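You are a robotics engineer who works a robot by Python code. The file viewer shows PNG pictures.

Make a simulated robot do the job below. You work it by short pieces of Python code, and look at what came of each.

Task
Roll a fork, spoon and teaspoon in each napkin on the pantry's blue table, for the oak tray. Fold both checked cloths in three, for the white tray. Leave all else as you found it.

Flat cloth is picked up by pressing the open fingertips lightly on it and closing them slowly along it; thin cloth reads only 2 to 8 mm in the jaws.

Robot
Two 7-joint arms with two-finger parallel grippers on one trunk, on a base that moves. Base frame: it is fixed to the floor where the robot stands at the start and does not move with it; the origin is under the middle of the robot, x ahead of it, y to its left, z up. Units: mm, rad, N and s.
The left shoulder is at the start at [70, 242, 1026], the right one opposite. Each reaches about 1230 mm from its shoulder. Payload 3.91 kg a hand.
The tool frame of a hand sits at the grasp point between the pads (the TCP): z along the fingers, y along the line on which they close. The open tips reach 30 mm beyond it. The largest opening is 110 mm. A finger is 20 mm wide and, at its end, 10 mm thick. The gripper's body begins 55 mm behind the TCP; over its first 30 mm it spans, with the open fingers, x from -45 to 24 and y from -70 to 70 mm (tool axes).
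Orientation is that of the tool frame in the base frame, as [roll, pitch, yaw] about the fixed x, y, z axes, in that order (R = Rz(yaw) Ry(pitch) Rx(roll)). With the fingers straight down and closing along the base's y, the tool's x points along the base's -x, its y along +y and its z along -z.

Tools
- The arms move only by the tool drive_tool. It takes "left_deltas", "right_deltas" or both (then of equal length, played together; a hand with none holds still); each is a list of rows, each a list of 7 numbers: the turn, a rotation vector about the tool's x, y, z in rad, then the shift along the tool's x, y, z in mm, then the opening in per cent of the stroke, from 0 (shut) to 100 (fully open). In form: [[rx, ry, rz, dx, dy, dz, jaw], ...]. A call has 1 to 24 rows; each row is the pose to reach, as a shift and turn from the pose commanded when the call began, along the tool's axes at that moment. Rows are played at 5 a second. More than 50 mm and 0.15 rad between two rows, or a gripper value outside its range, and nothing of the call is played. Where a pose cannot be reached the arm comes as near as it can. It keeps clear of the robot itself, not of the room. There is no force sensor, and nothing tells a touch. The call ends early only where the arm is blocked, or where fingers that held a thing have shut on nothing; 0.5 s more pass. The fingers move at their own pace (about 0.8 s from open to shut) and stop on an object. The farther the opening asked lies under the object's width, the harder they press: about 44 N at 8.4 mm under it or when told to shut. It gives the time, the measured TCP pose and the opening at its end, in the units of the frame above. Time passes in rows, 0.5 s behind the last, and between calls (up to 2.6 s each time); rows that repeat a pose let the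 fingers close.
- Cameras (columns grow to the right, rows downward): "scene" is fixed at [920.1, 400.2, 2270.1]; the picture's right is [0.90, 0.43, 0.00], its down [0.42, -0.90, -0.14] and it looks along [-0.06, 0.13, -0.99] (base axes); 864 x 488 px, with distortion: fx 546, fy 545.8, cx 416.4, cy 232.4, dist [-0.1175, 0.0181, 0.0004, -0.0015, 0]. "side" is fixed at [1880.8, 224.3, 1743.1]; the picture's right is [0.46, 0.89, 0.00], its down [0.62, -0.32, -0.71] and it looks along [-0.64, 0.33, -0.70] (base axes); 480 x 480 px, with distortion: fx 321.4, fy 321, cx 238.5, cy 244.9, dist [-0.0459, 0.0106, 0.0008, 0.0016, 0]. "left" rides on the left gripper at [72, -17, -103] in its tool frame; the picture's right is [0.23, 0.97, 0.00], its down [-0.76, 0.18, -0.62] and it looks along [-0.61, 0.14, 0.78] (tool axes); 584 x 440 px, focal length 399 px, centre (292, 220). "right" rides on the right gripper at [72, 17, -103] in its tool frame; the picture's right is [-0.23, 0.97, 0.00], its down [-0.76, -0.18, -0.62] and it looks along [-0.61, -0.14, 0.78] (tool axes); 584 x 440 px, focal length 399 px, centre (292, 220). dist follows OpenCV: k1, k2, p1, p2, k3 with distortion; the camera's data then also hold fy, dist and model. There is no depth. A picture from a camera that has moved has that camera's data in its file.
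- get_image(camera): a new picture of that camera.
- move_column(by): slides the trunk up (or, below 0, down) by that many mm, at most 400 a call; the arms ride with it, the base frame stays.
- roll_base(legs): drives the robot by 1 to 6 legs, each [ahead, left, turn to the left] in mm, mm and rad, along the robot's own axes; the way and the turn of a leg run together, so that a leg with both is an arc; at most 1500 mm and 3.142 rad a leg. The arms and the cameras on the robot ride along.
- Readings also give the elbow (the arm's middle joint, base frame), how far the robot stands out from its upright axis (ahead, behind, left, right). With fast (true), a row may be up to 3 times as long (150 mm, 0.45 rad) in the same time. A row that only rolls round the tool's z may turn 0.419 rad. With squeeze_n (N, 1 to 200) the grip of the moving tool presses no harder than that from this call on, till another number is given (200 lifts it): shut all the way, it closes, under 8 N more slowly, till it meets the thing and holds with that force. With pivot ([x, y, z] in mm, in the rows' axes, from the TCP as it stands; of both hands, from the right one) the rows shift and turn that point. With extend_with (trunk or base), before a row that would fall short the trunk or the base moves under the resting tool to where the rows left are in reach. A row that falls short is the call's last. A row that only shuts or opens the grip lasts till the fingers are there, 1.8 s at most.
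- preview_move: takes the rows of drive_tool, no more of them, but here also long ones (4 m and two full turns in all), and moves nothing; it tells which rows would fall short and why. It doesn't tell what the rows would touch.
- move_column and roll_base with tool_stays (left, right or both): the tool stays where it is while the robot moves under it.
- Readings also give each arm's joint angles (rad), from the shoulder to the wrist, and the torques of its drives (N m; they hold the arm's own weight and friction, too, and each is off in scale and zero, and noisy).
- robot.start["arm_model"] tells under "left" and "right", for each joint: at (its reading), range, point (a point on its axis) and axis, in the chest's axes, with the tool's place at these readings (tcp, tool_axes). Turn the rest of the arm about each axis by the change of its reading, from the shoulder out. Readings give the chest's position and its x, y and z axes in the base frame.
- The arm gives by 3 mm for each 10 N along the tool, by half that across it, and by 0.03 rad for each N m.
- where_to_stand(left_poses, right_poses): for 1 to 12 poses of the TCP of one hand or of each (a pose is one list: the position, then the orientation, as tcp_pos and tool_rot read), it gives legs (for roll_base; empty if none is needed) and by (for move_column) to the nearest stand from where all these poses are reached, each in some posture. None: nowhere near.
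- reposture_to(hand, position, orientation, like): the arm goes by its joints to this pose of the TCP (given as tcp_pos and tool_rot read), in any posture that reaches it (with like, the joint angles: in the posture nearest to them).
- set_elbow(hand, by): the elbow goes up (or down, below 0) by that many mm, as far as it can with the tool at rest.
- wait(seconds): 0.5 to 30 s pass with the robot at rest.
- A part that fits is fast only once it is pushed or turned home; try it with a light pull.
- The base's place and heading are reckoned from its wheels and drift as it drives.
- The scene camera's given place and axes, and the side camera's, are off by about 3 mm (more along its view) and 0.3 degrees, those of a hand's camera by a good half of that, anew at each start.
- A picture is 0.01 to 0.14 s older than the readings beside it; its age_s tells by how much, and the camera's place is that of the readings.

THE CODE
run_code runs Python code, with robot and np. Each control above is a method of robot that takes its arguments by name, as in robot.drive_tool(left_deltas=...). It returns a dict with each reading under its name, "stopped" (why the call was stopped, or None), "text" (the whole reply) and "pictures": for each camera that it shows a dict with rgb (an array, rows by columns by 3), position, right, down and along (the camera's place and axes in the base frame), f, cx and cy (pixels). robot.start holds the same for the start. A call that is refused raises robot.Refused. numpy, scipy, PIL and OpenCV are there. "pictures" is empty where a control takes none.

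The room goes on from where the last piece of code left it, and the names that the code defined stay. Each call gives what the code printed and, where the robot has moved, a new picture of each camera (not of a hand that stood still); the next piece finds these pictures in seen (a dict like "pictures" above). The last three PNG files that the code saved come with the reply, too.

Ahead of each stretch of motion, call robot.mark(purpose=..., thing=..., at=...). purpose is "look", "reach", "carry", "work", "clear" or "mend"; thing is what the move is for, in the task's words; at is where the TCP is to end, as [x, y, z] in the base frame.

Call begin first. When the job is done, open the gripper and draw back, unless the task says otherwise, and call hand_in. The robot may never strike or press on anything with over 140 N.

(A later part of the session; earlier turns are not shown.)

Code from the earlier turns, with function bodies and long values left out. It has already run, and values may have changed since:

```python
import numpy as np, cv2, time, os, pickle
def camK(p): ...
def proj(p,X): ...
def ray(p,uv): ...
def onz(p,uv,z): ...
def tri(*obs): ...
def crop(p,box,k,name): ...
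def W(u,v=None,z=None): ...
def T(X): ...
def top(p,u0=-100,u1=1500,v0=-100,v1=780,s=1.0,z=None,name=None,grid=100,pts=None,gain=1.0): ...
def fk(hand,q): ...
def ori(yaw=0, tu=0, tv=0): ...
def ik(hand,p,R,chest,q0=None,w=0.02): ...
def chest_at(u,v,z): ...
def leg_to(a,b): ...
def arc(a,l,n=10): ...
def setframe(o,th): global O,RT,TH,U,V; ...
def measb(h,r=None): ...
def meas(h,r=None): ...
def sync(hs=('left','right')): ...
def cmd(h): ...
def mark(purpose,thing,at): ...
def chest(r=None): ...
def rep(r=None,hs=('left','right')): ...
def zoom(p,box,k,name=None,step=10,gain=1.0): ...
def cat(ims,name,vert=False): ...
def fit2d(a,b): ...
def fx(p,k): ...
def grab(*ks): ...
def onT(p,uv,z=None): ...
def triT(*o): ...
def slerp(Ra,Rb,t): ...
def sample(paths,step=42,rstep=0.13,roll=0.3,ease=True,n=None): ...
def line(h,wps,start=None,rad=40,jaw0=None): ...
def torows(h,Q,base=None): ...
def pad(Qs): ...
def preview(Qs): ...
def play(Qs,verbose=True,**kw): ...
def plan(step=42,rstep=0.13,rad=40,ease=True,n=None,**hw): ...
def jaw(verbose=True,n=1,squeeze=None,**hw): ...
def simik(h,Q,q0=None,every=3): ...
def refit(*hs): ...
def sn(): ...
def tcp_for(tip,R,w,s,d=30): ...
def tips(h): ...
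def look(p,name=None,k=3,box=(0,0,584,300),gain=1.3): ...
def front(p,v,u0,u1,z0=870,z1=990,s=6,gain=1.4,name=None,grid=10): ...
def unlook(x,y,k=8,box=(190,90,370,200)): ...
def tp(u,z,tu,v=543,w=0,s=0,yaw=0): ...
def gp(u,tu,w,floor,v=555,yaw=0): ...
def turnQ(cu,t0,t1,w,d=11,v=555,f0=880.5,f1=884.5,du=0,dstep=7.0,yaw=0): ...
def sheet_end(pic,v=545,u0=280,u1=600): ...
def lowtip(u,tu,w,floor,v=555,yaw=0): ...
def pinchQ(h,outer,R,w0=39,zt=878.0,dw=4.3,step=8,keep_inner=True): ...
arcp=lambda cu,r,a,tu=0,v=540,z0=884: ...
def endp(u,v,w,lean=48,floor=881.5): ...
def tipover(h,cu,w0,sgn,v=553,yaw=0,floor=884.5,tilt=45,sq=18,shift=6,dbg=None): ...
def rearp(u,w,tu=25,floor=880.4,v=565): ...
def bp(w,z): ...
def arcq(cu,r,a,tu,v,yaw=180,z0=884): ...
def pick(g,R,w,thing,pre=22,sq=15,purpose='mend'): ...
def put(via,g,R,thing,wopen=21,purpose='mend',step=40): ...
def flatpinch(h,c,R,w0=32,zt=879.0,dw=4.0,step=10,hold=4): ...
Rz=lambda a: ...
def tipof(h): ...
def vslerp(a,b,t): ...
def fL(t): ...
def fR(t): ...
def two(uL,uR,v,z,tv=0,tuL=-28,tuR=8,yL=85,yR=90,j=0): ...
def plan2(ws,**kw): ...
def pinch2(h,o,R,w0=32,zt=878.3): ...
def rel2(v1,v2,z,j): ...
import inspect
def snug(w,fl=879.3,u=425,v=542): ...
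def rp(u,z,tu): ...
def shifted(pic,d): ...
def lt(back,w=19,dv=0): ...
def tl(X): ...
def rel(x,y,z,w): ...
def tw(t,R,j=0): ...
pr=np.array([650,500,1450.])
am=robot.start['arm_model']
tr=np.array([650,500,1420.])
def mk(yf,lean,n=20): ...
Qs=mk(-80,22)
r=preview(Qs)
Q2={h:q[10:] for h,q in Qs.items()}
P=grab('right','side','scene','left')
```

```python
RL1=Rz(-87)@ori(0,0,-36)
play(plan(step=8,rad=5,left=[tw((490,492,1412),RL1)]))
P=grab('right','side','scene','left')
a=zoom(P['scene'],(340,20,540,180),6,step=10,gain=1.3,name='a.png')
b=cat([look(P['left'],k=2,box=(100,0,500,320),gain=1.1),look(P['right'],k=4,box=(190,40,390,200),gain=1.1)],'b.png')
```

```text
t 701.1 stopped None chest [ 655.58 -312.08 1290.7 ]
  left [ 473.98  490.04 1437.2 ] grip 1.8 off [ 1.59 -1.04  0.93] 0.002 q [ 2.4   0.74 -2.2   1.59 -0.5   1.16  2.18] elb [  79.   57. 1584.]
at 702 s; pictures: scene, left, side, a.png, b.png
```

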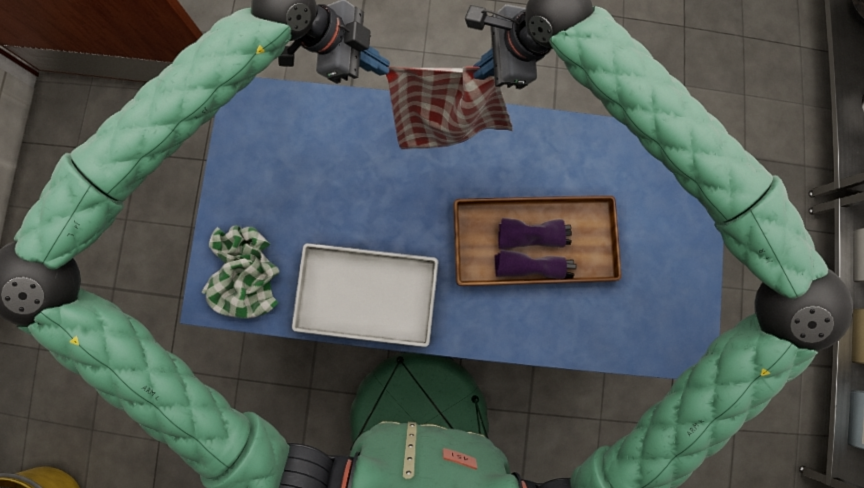

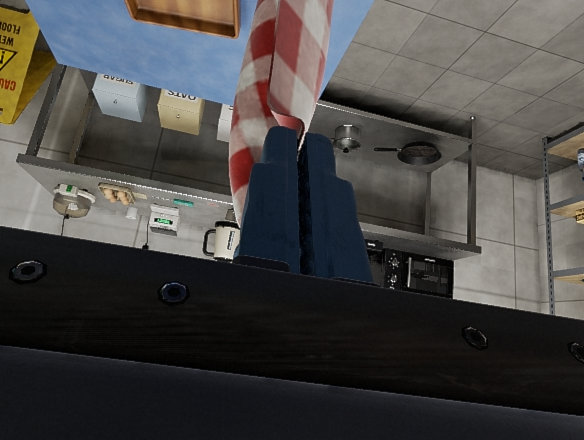

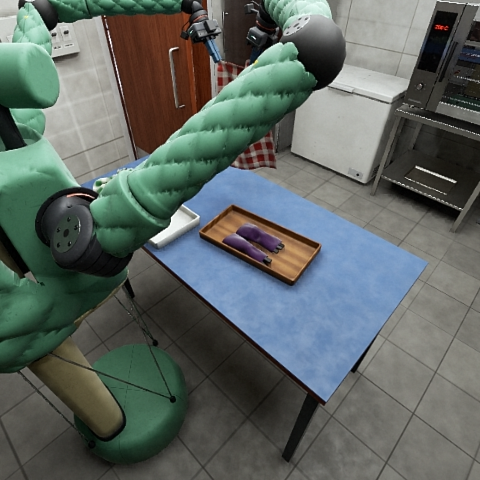

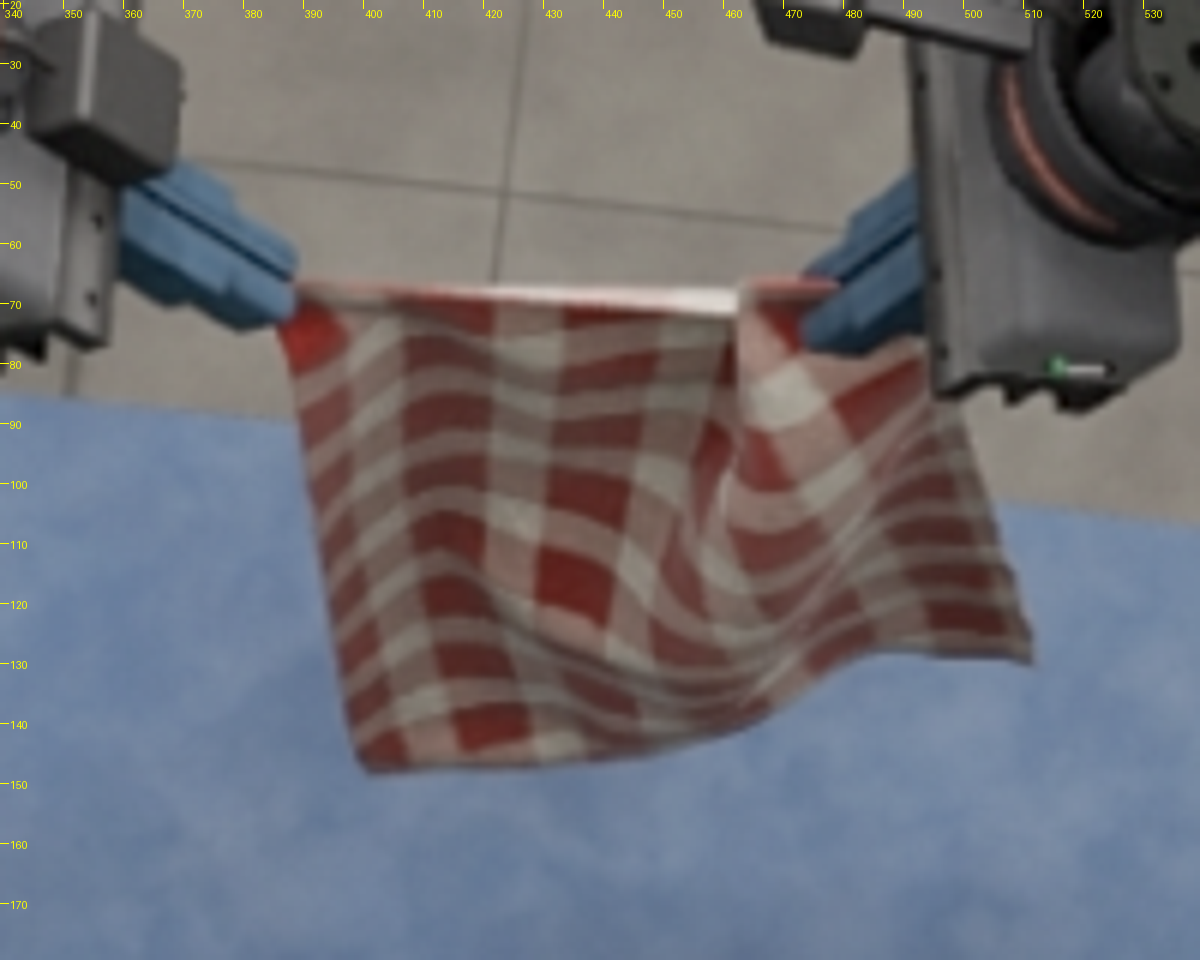

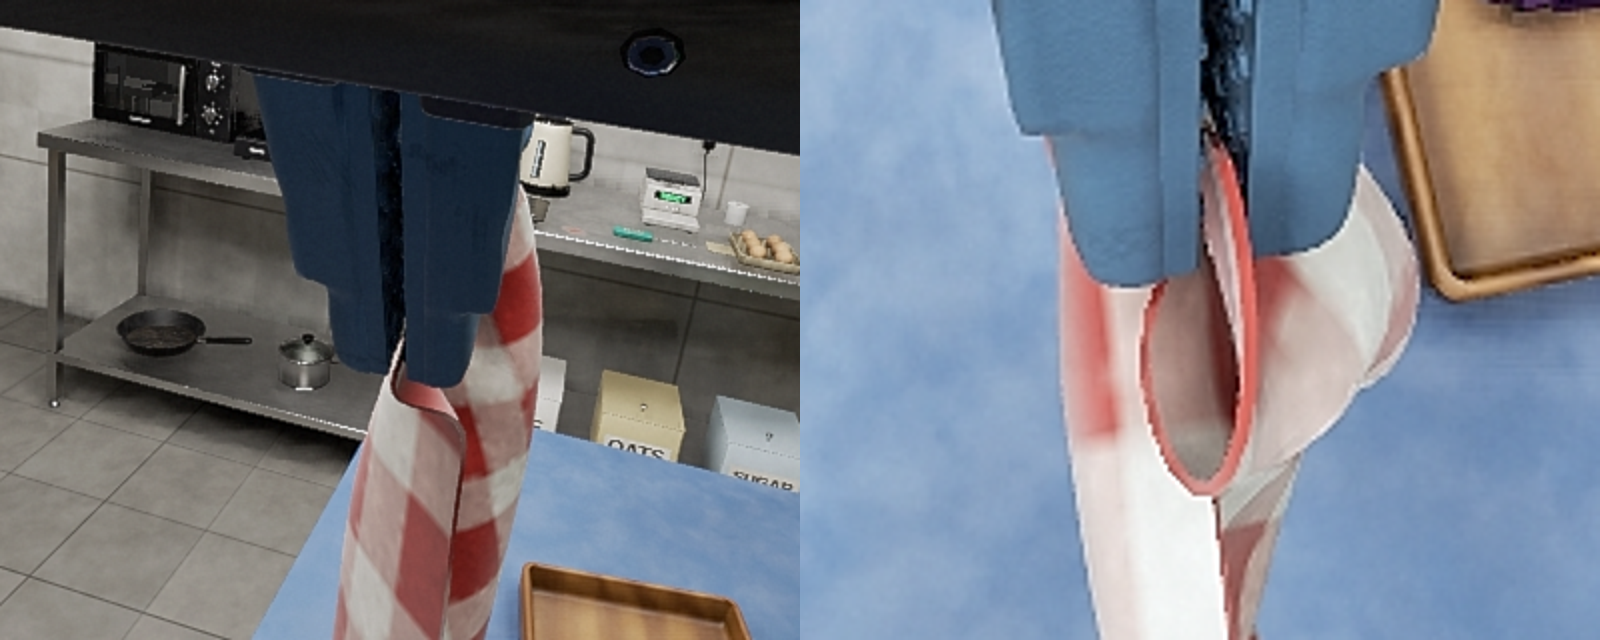

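```python
jaw(right=0,squeeze=3)
play(plan(step=5,rad=5,left=[tw((480,492,1412),RL1)]))
P=grab('right','scene','left')
a=zoom(P['scene'],(340,20,540,180),6,step=10,gain=1.3,name='a.png')
b=cat([look(P['left'],k=2,box=(100,0,500,320),gain=1.1),look(P['right'],k=4,box=(190,40,390,200),gain=1.1)],'b.png')
rep()
```

```text
t 702.4 stopped None chest [ 655.61 -312.3  1290.7 ]
  right [ 661.18  498.76 1448.1 ] grip 2.9 off [-0.06 -1.24  0.28] 0.003 q [ 2.25  0.42 -1.96  1.43  2.43 -1.29  2.23] elb [1098.  139. 1600.]
t 703.9 stopped None chest [ 655.42 -312.23 1290.7 ]
  left [ 462.4  490.2 1437.1] grip 1.8 off [ 0.01 -0.87  0.83] 0.003 q [ 2.4   0.76 -2.2   1.58 -0.51  1.17  2.18] elb [  74.   54. 1581.]
t 703.9 stopped None chest [ 655.42 -312.23 1290.7 ]
  left [ 462.4  490.2 1437.1] grip 1.8 off [ 0.01 -0.87  0.83] 0.003 q [ 2.4   0.76 -2.2   1.58 -0.51  1.17  2.18] elb [  74.   54. 1581.]
  right [ 661.34  498.92 1448.  ] grip 2.9 off [ 0.1  -1.08  0.18] 0.003 q [ 2.25  0.42 -1.96  1.43  2.43 -1.29  2.23] elb [1098.  139. 1600.]
at 705 s; pictures: scene, left, side, a.png, b.png
```

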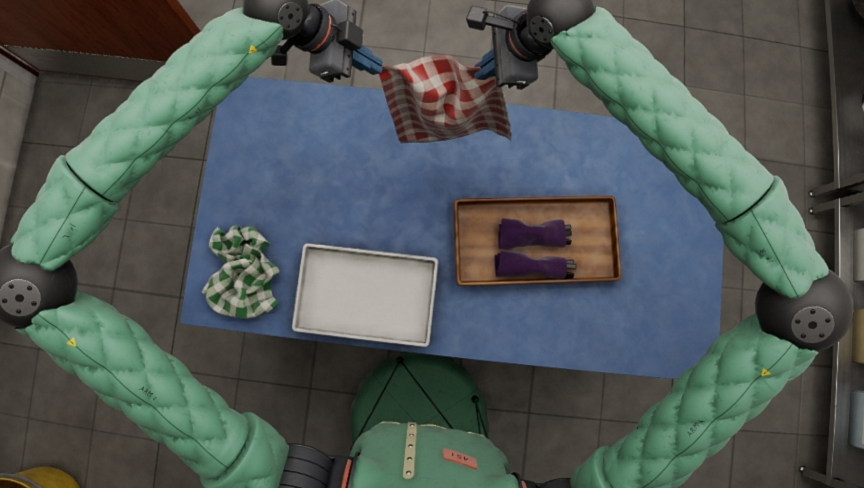

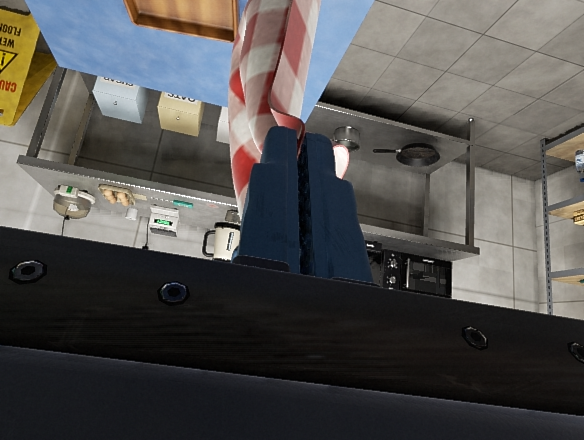

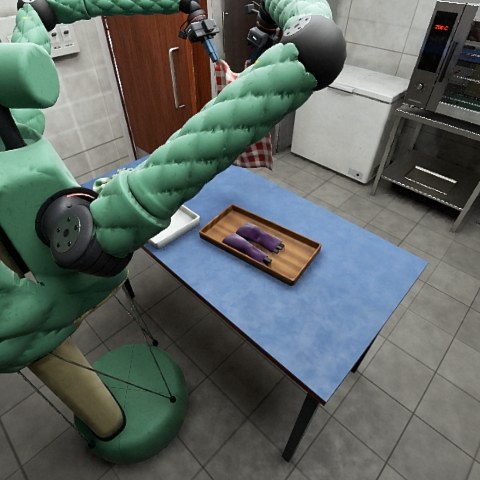

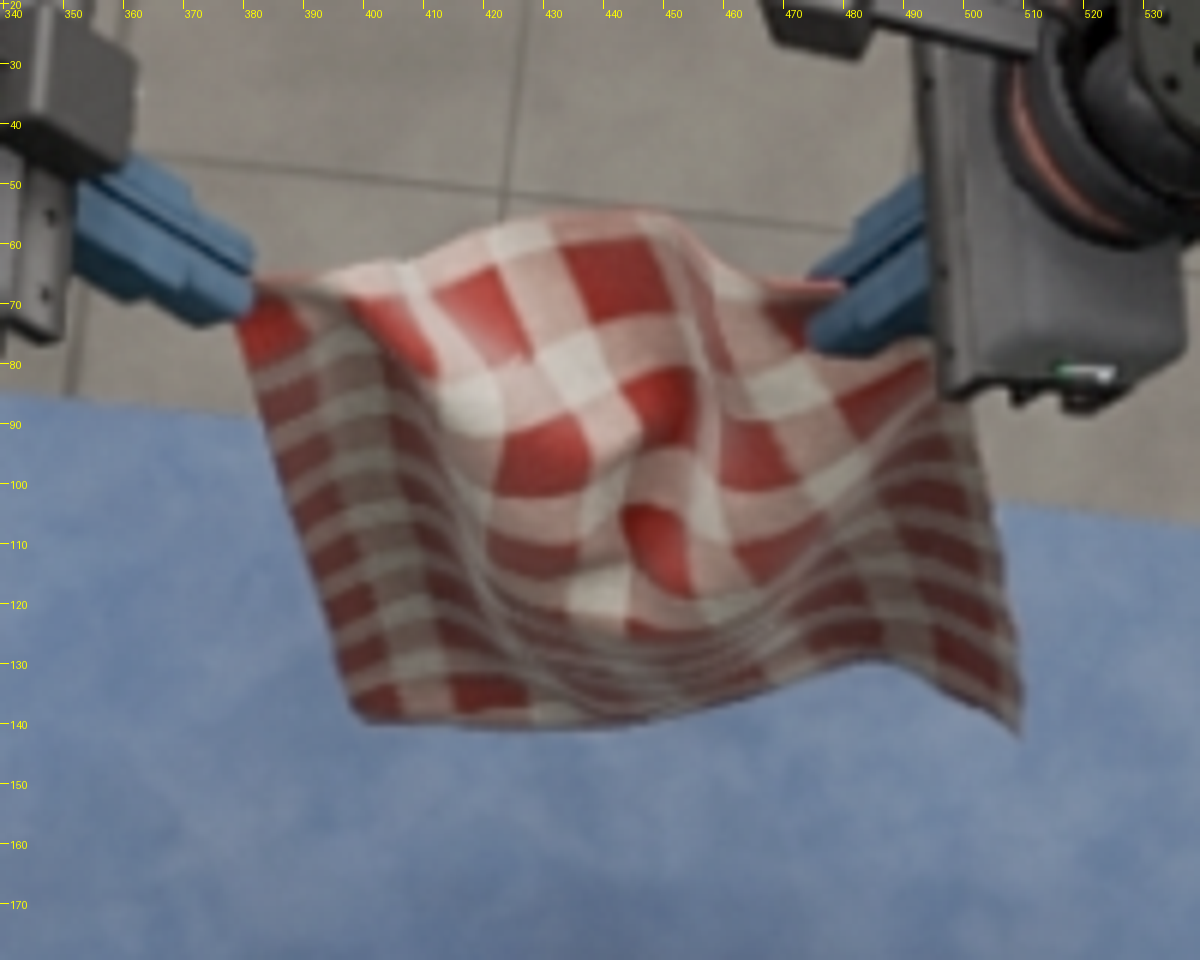

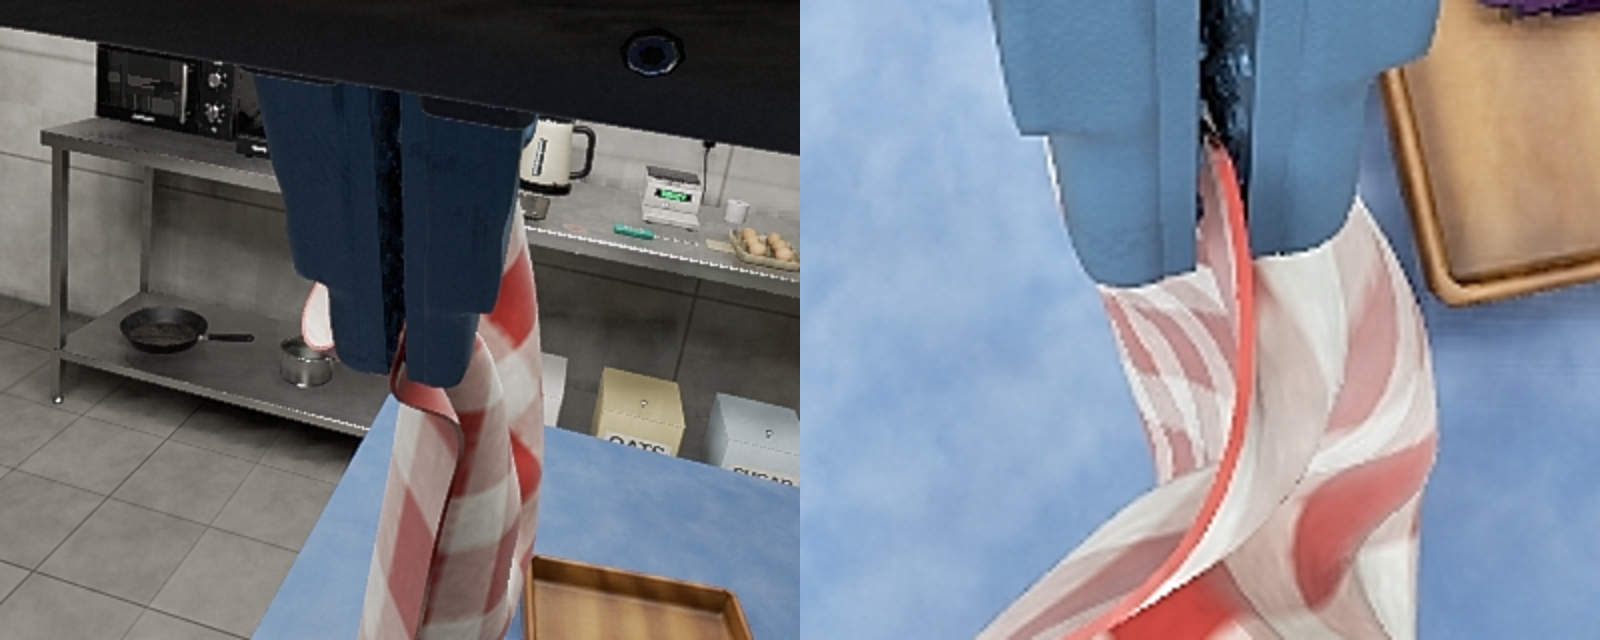

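```python
mark('work','red checked cloth',[400,330,1330])
def two(uL,uR,v,z,tv=0,tuL=-25,tuR=22,yL=-88,yR=-84,j=0):
    RL=ori(yL,tuL,tv); RR=ori(yR,tuR,tv)
    return (tcp_for((uL,v,z),RL,0,0),RL,j),(tcp_for((uR,v,z),RR,0,0),RR,j)
Qs=plan2([two(400,595,440,1385,tuL=-32),two(295,510,320,1325)],step=30,rad=30)
r=preview(Qs)
if 'every row' in r['text']:
    play(Qs,squeeze_n=22)
    robot.wait(seconds=0.5)
    P=grab('right','side','scene','left')
    a=cat([zoom(P['side'],(110,60,290,240),5,step=10,gain=1.2),zoom(P['scene'],(240,110,440,270),5,step=10,gain=1.3)],'a.png')
    b=cat([look(P['left'],k=2,box=(100,0,500,320),gain=1.1),look(P['right'],k=2,box=(100,0,500,320),gain=1.1)],'b.png')
```

```text
every row is in reach
t 707.5 stopped None chest [ 652.59 -315.23 1290.8 ]
  left [ 282.49  319.59 1352.6 ] grip 1.8 off [ 0.17 -0.41  0.41] 0.007 q [ 2.46  1.23 -2.15  1.96 -0.89  1.44  2.3 ] elb [ -79.  -92. 1443.]
  right [ 521.83  319.29 1352.7 ] grip 2.3 off [ 0.59 -0.71 -0.12] 0.003 q [ 2.33  0.33 -1.98  1.85  2.39 -0.94  2.65] elb [1054.  125. 1641.]
at 711 s; pictures: scene, right, left, side, a.png, b.png
```

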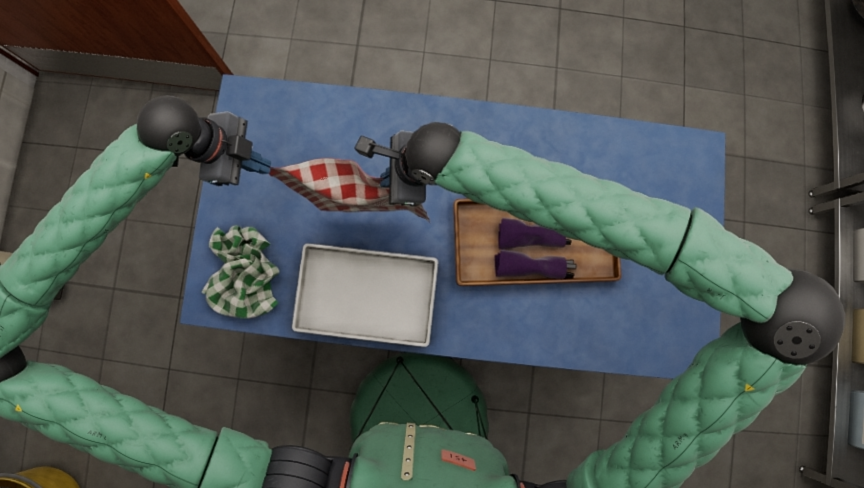

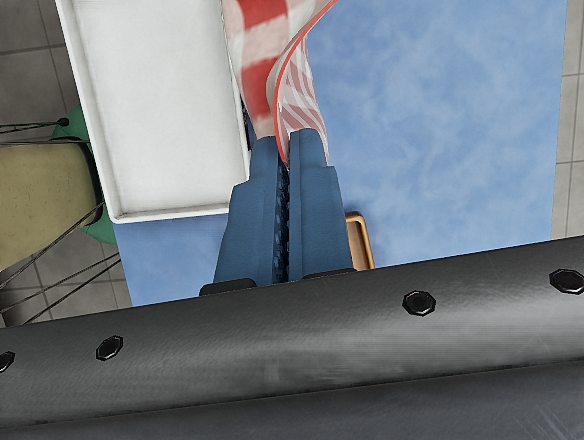

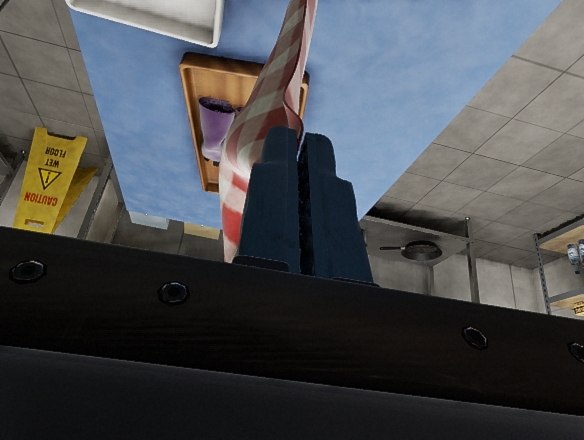

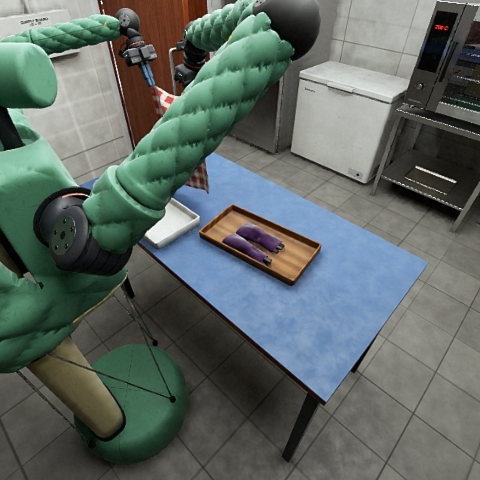

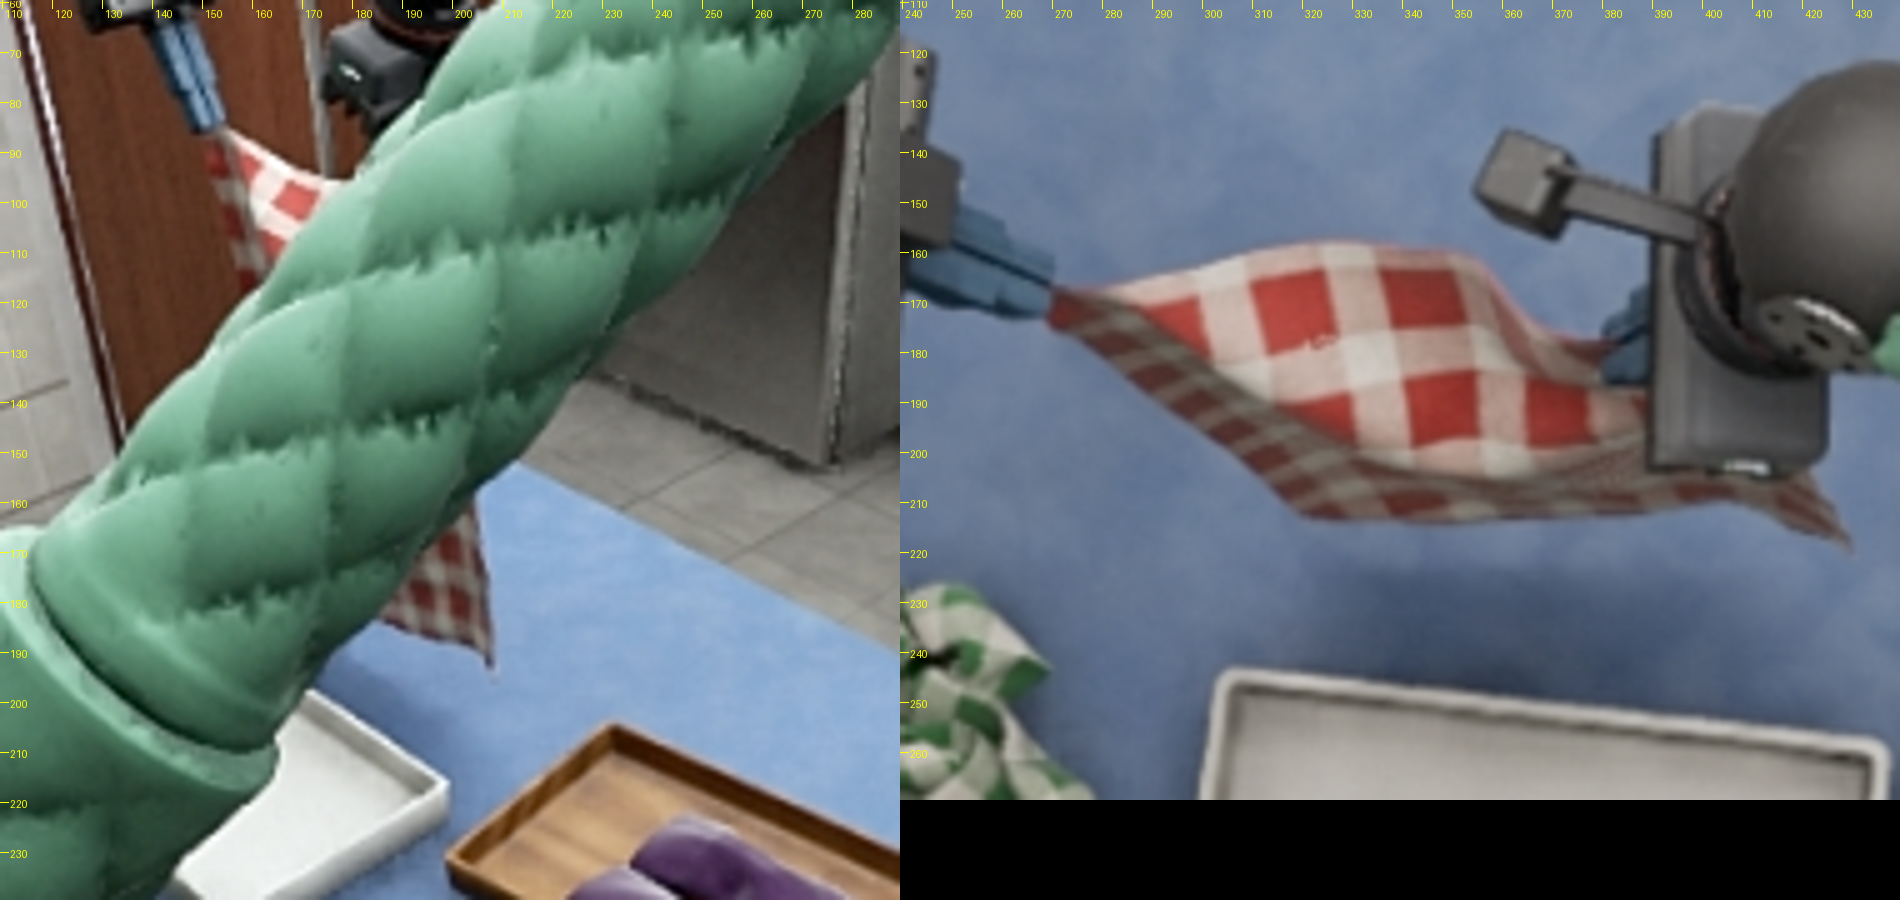

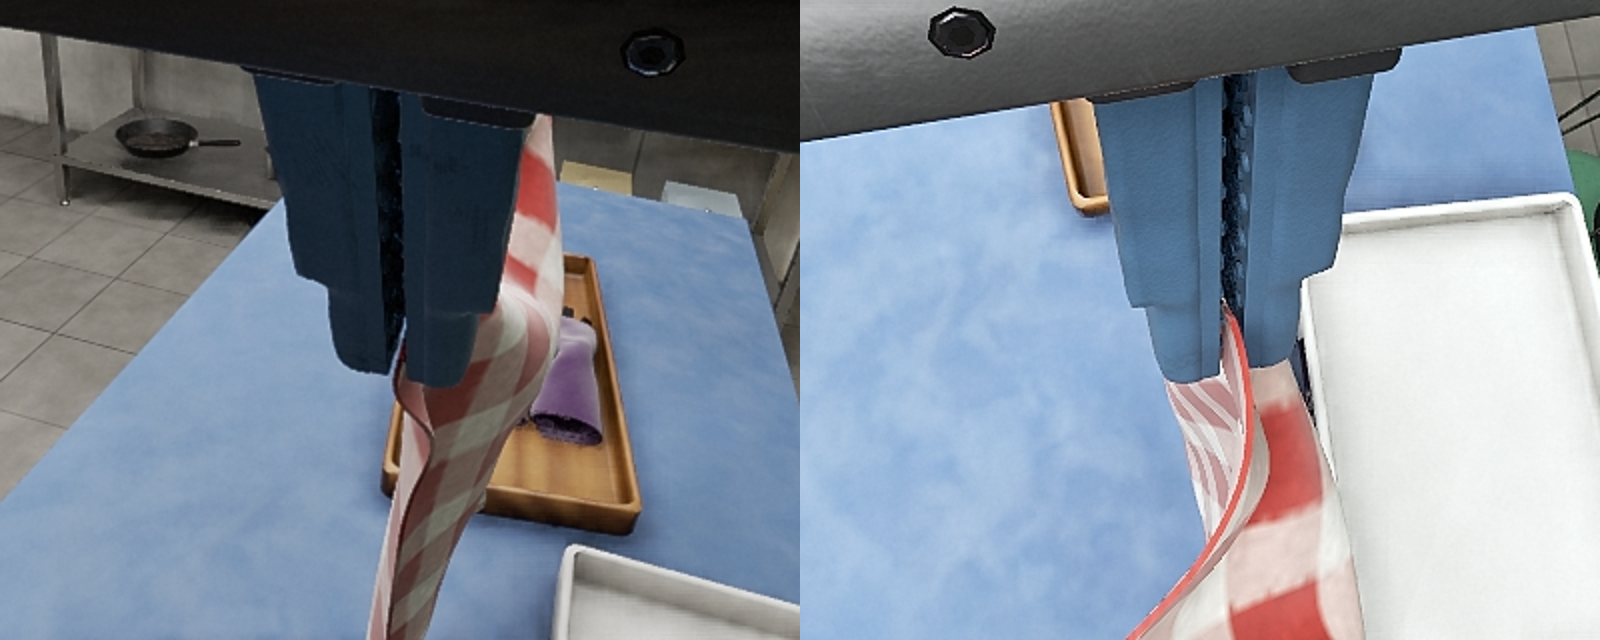

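```python
S=P['scene']
A_,err=triT((S,(429.5,219.5)),(P['side'],(208,193))); print(A_,err)
for z_ in (A_[2]-10,A_[2],A_[2]+10): print(onT(S,(319.5,212),z=z_))
pts=[onT(S,p_,z=z_) for p_,z_ in [((270,167),1325),((290,166),1322),((310,160),1318),((328,158),1316),((350,161),1316),((357,163),1317),((367,175),1322),((381,178),1330)]]
print(np.round(pts),sum(np.linalg.norm(a_-b_) for a_,b_ in zip(pts[1:],pts[:-1])))
```

```text
[604.86 320.47 974.99] [0.1, 0.1]
[336.8  309.91 964.99]
[338.81 308.33 974.99]
[340.81 306.75 984.99]
[[ 308.  324. 1325.]
 [ 343.  331. 1322.]
 [ 377.  347. 1318.]
 [ 408.  354. 1316.]
 [ 449.  353. 1316.]
 [ 462.  351. 1317.]
 [ 483.  330. 1322.]
 [ 510.  325. 1330.]] 218.03750352669164
at 711 s; pictures: none, as the robot has not moved
```

```python
def two(uL,uR,v,z,tv=0,tuL=-12,tuR=38,yL=-88,yR=-84,j=0,dv=0,dz=0):
    RL=ori(yL,tuL,tv); RR=ori(yR,tuR,tv)
    return (tcp_for((uL,v,z),RL,0,0),RL,j),(tcp_for((uR,v+dv,z+dz),RR,0,0),RR,j)
Qs=plan2([two(283,519,292,1275,dz=-10)],step=16,rad=10)
r=preview(Qs)
if 'every row' in r['text']:
    play(Qs)
    P=grab('side','scene','left','right')
    a=cat([zoom(P['side'],(110,60,290,240),5,step=10,gain=1.2),zoom(P['scene'],(240,130,440,290),5,step=10,gain=1.3)],'a.png')
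```

```text
every row is in reach
t 713.4 stopped None chest [ 654.12 -314.84 1290.  ]
  left [ 276.78  290.87 1304.9 ] grip 1.8 off [ 0.02 -1.13  0.56] 0.003 q [ 2.43  1.25 -2.13  2.07 -1.09  1.53  2.39] elb [ -85.  -95. 1428.]
  right [ 537.13  291.37 1289.  ] grip 2.3 off [-0.34 -0.63  0.36] 0.005 q [ 2.24  0.45 -2.    2.03  2.32 -0.61  2.65] elb [1116.  139. 1588.]
at 714 s; pictures: scene, right, left, side, a.png
```

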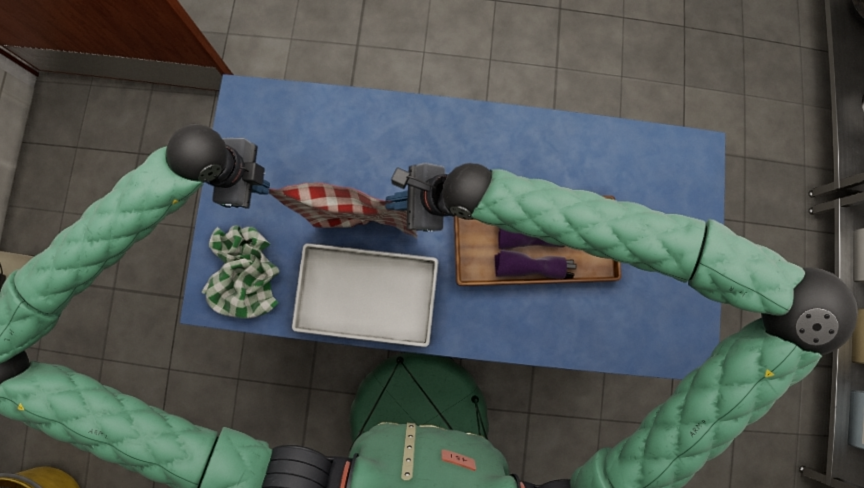

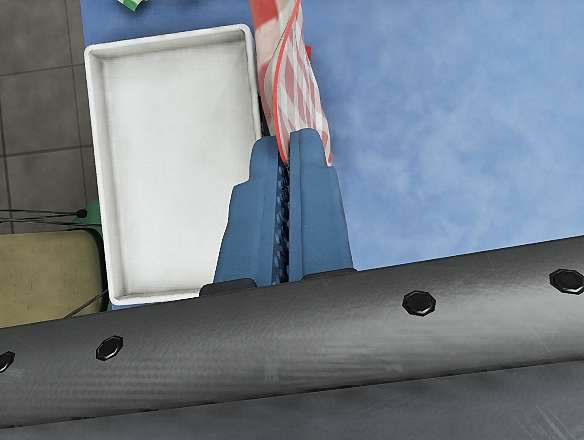

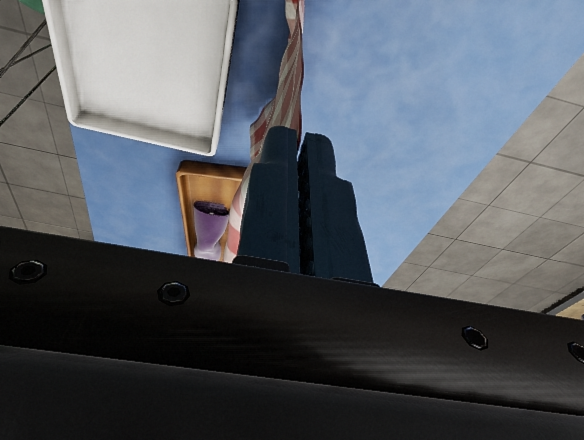

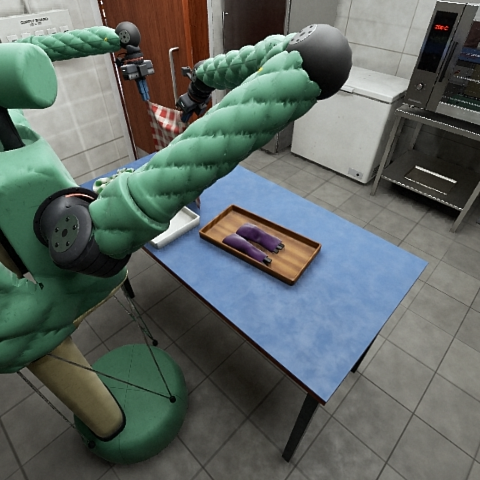

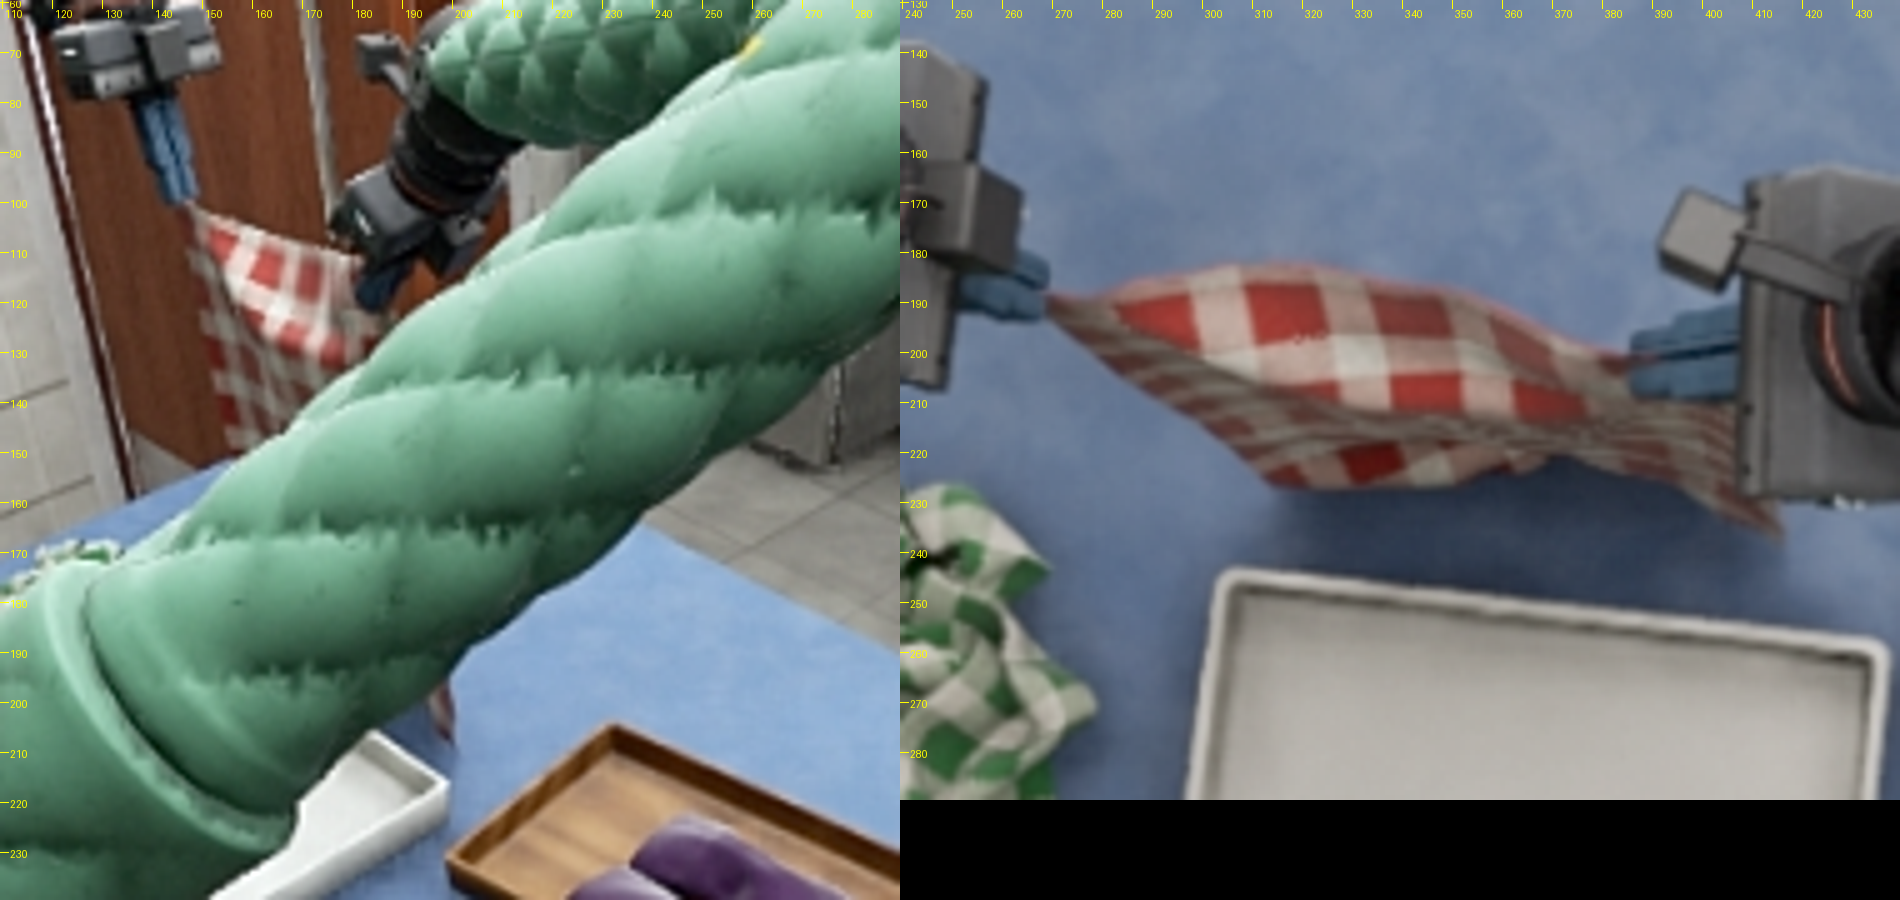

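```python
S=P['scene']
A_,err=triT((S,(416,237)),(P['side'],(200,208.5))); print(A_,err)
print(triT((S,(416,237)),(P['left'],(250,126))))
for z_ in (900,915,930): print(onT(S,(314,226),z=z_), proj(P['right'],W(onT(S,(314,226),z=z_))))
a=zoom(P['right'],(230,0,350,170),6,step=10,gain=1.0); b=zoom(P['left'],(220,0,340,170),6,step=10,gain=1.4); cat([a,b],'a.png')
```

```text
[578.05 287.67 897.65] [3.5, 3.5]
(array([575.52, 281.71, 891.86]), [3.7, 3.7])
[314.86 282.71 900.  ] [291.21  38.92]
[317.96 280.74 915.  ] [288.94  36.39]
[321.06 278.78 930.  ] [286.53  33.71]
at 714 s; pictures: a.png
```

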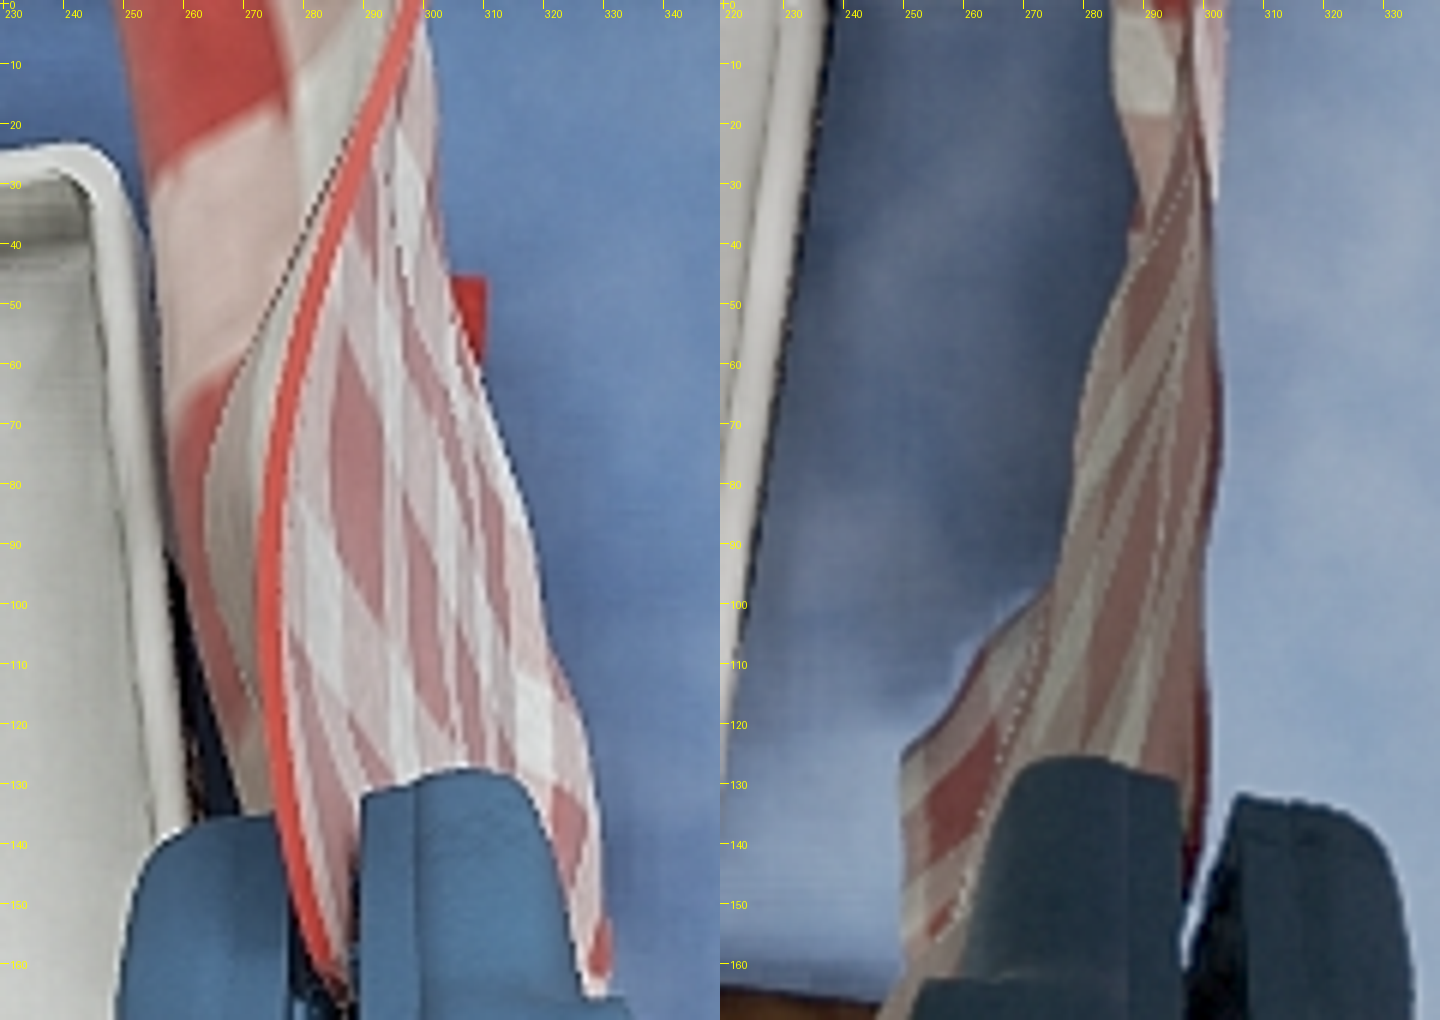

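```python
Qs=plan2([two(282,520,325,1260,dz=-14,tv=3),two(282,520,392,1222,dz=-14,tv=8),two(282,520,600,1005,dz=-8,dv=-6,tv=14)],step=36,rad=25)
r=preview(Qs)
if 'every row' in r['text']:
    play(Qs)
    P=grab('side','scene','left','right')
    a=top(P['scene'],200,680,230,680,2.5,z=882,grid=20,name='a.png',gain=1.2)
```

```text
every row is in reach
t 718.2 stopped None chest [ 654.1  -309.18 1290.9 ]
  left [ 276.24  608.24 1033.6 ] grip 1.8 off [0.48 1.14 0.13] 0.006 q [ 1.81  0.71 -2.17  1.17 -0.93  1.4   1.93] elb [  97.  180. 1373.]
  right [ 538.32  600.51 1019.3 ] grip 2.3 off [-0.15  0.79 -0.64] 0.001 q [ 1.59  0.22 -1.86  1.11  2.41 -1.03  2.12] elb [ 998.  273. 1293.]
at 719 s; pictures: scene, right, left, side, a.png
```

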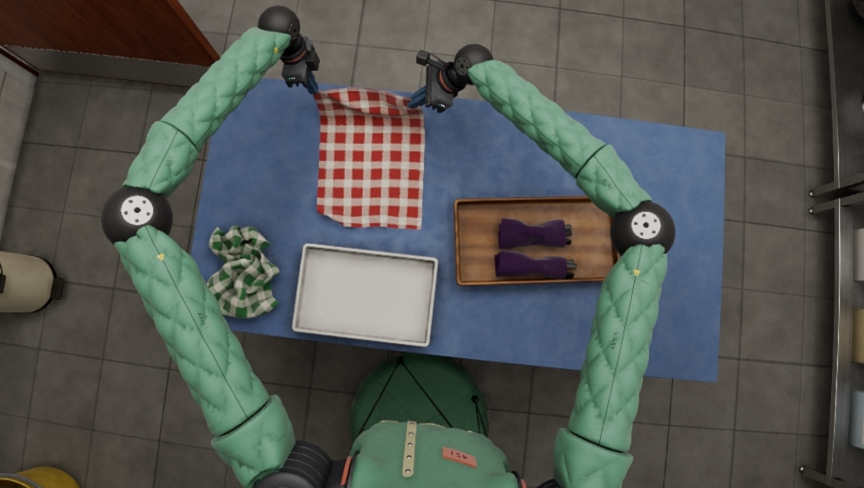

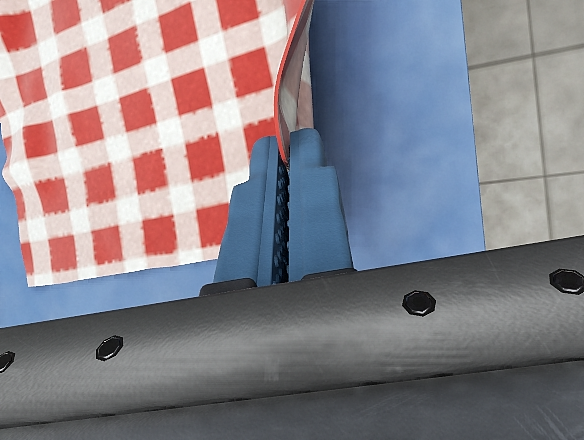

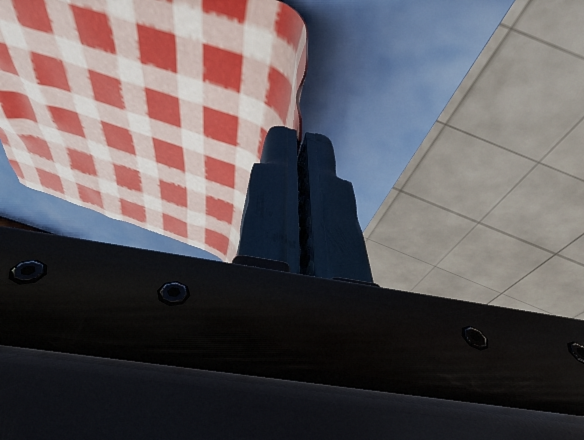

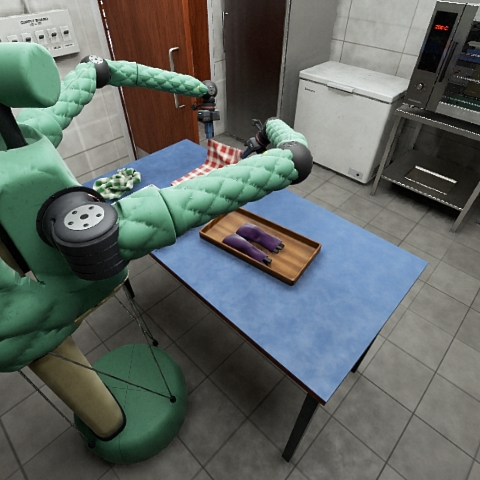

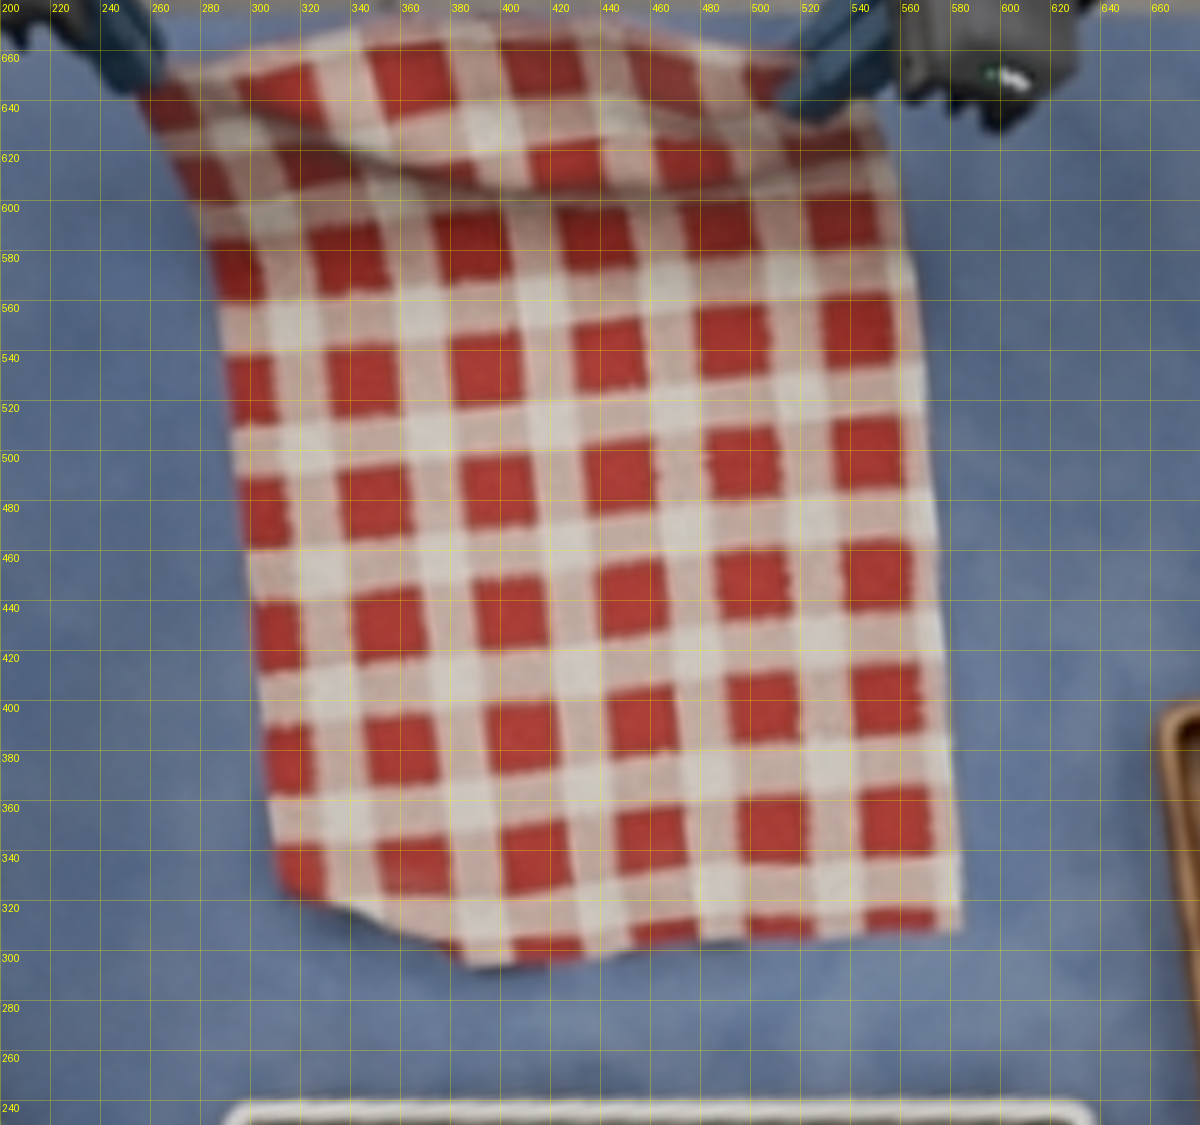

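```python
mark('work','red checked cloth',[305,420,917])
def pair(L_,R_,tv,tuL=-12,tuR=36,yL=-86,yR=-84,j=0):
    RL=ori(yL,tuL,tv); RR=ori(yR,tuR,tv)
    return (tcp_for(L_,RL,0,0),RL,j),(tcp_for(R_,RR,0,0),RR,j)
def lowest(p,R,w=0):
    fing=min((p+R@np.array([x,y,30]))[2] for x in (-10,10) for y in (-w/2-10,w/2+10))
    body=min((p+R@np.array([x,y,-55]))[2] for x in (-45,24) for y in (-57,57))
    cam=min((p+R@np.array([72+dx,y,-103+dz]))[2] for y in (-35,35) for dx in (-18,18) for dz in (-18,18))
    return round(fing,1),round(body,1),round(cam,1)
ws=[pair((290,560,992),(528,575,982),0),pair((297,505,970),(534,528,962),-16),pair((303,460,927),(539,490,925),-28),pair((305.6,436.4,894),(541.6,469,897),-33)]
print([lowest(*w_[:2],2) for w_ in ws[-1]])
Qs=plan2(ws,step=22,rad=20)
r=preview(Qs)
if 'every row' in r['text']:
    play(Qs)
    P=grab('side','scene','left','right')
    a=top(P['scene'],200,680,230,680,2.5,z=885,grid=20,name='a.png',gain=1.2)
```

```text
[(np.float64(886.0), np.float64(928.4), np.float64(950.7)), (np.float64(886.1), np.float64(901.4), np.float64(977.7))]
every row is in reach
STOPPED stopped in row 10 (right hand): the arm was blocked; the commanded pose is now the measured one
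t 722.6 stopped stopped in row 10 (right hand): the arm was blocked; the commanded pose is now the measured one chest [ 653.7  -313.41 1289.  ]
  left [295.29 469.81 972.6 ] grip 1.8 off [-4.07 49.39 53.99] 0.181 q [ 1.82  1.09 -2.16  1.89 -1.76  0.76  2.49] elb [ -43.   34. 1339.]
  right [553.73 499.2  964.4 ] grip 2.3 off [-5.5  43.42 47.05] 0.181 q [ 0.86  0.33 -0.95  1.68  0.96 -1.19  2.33] elb [1054.  146.  965.]
Traceback (most recent call last):
  File "code197", line 15, in <module>
    play(Qs)
    ~~~~^^^^
RuntimeError: stopped in row 10 (right hand): the arm was blocked; the commanded pose is now the measured one
at 723 s; pictures: scene, right, left, side
```

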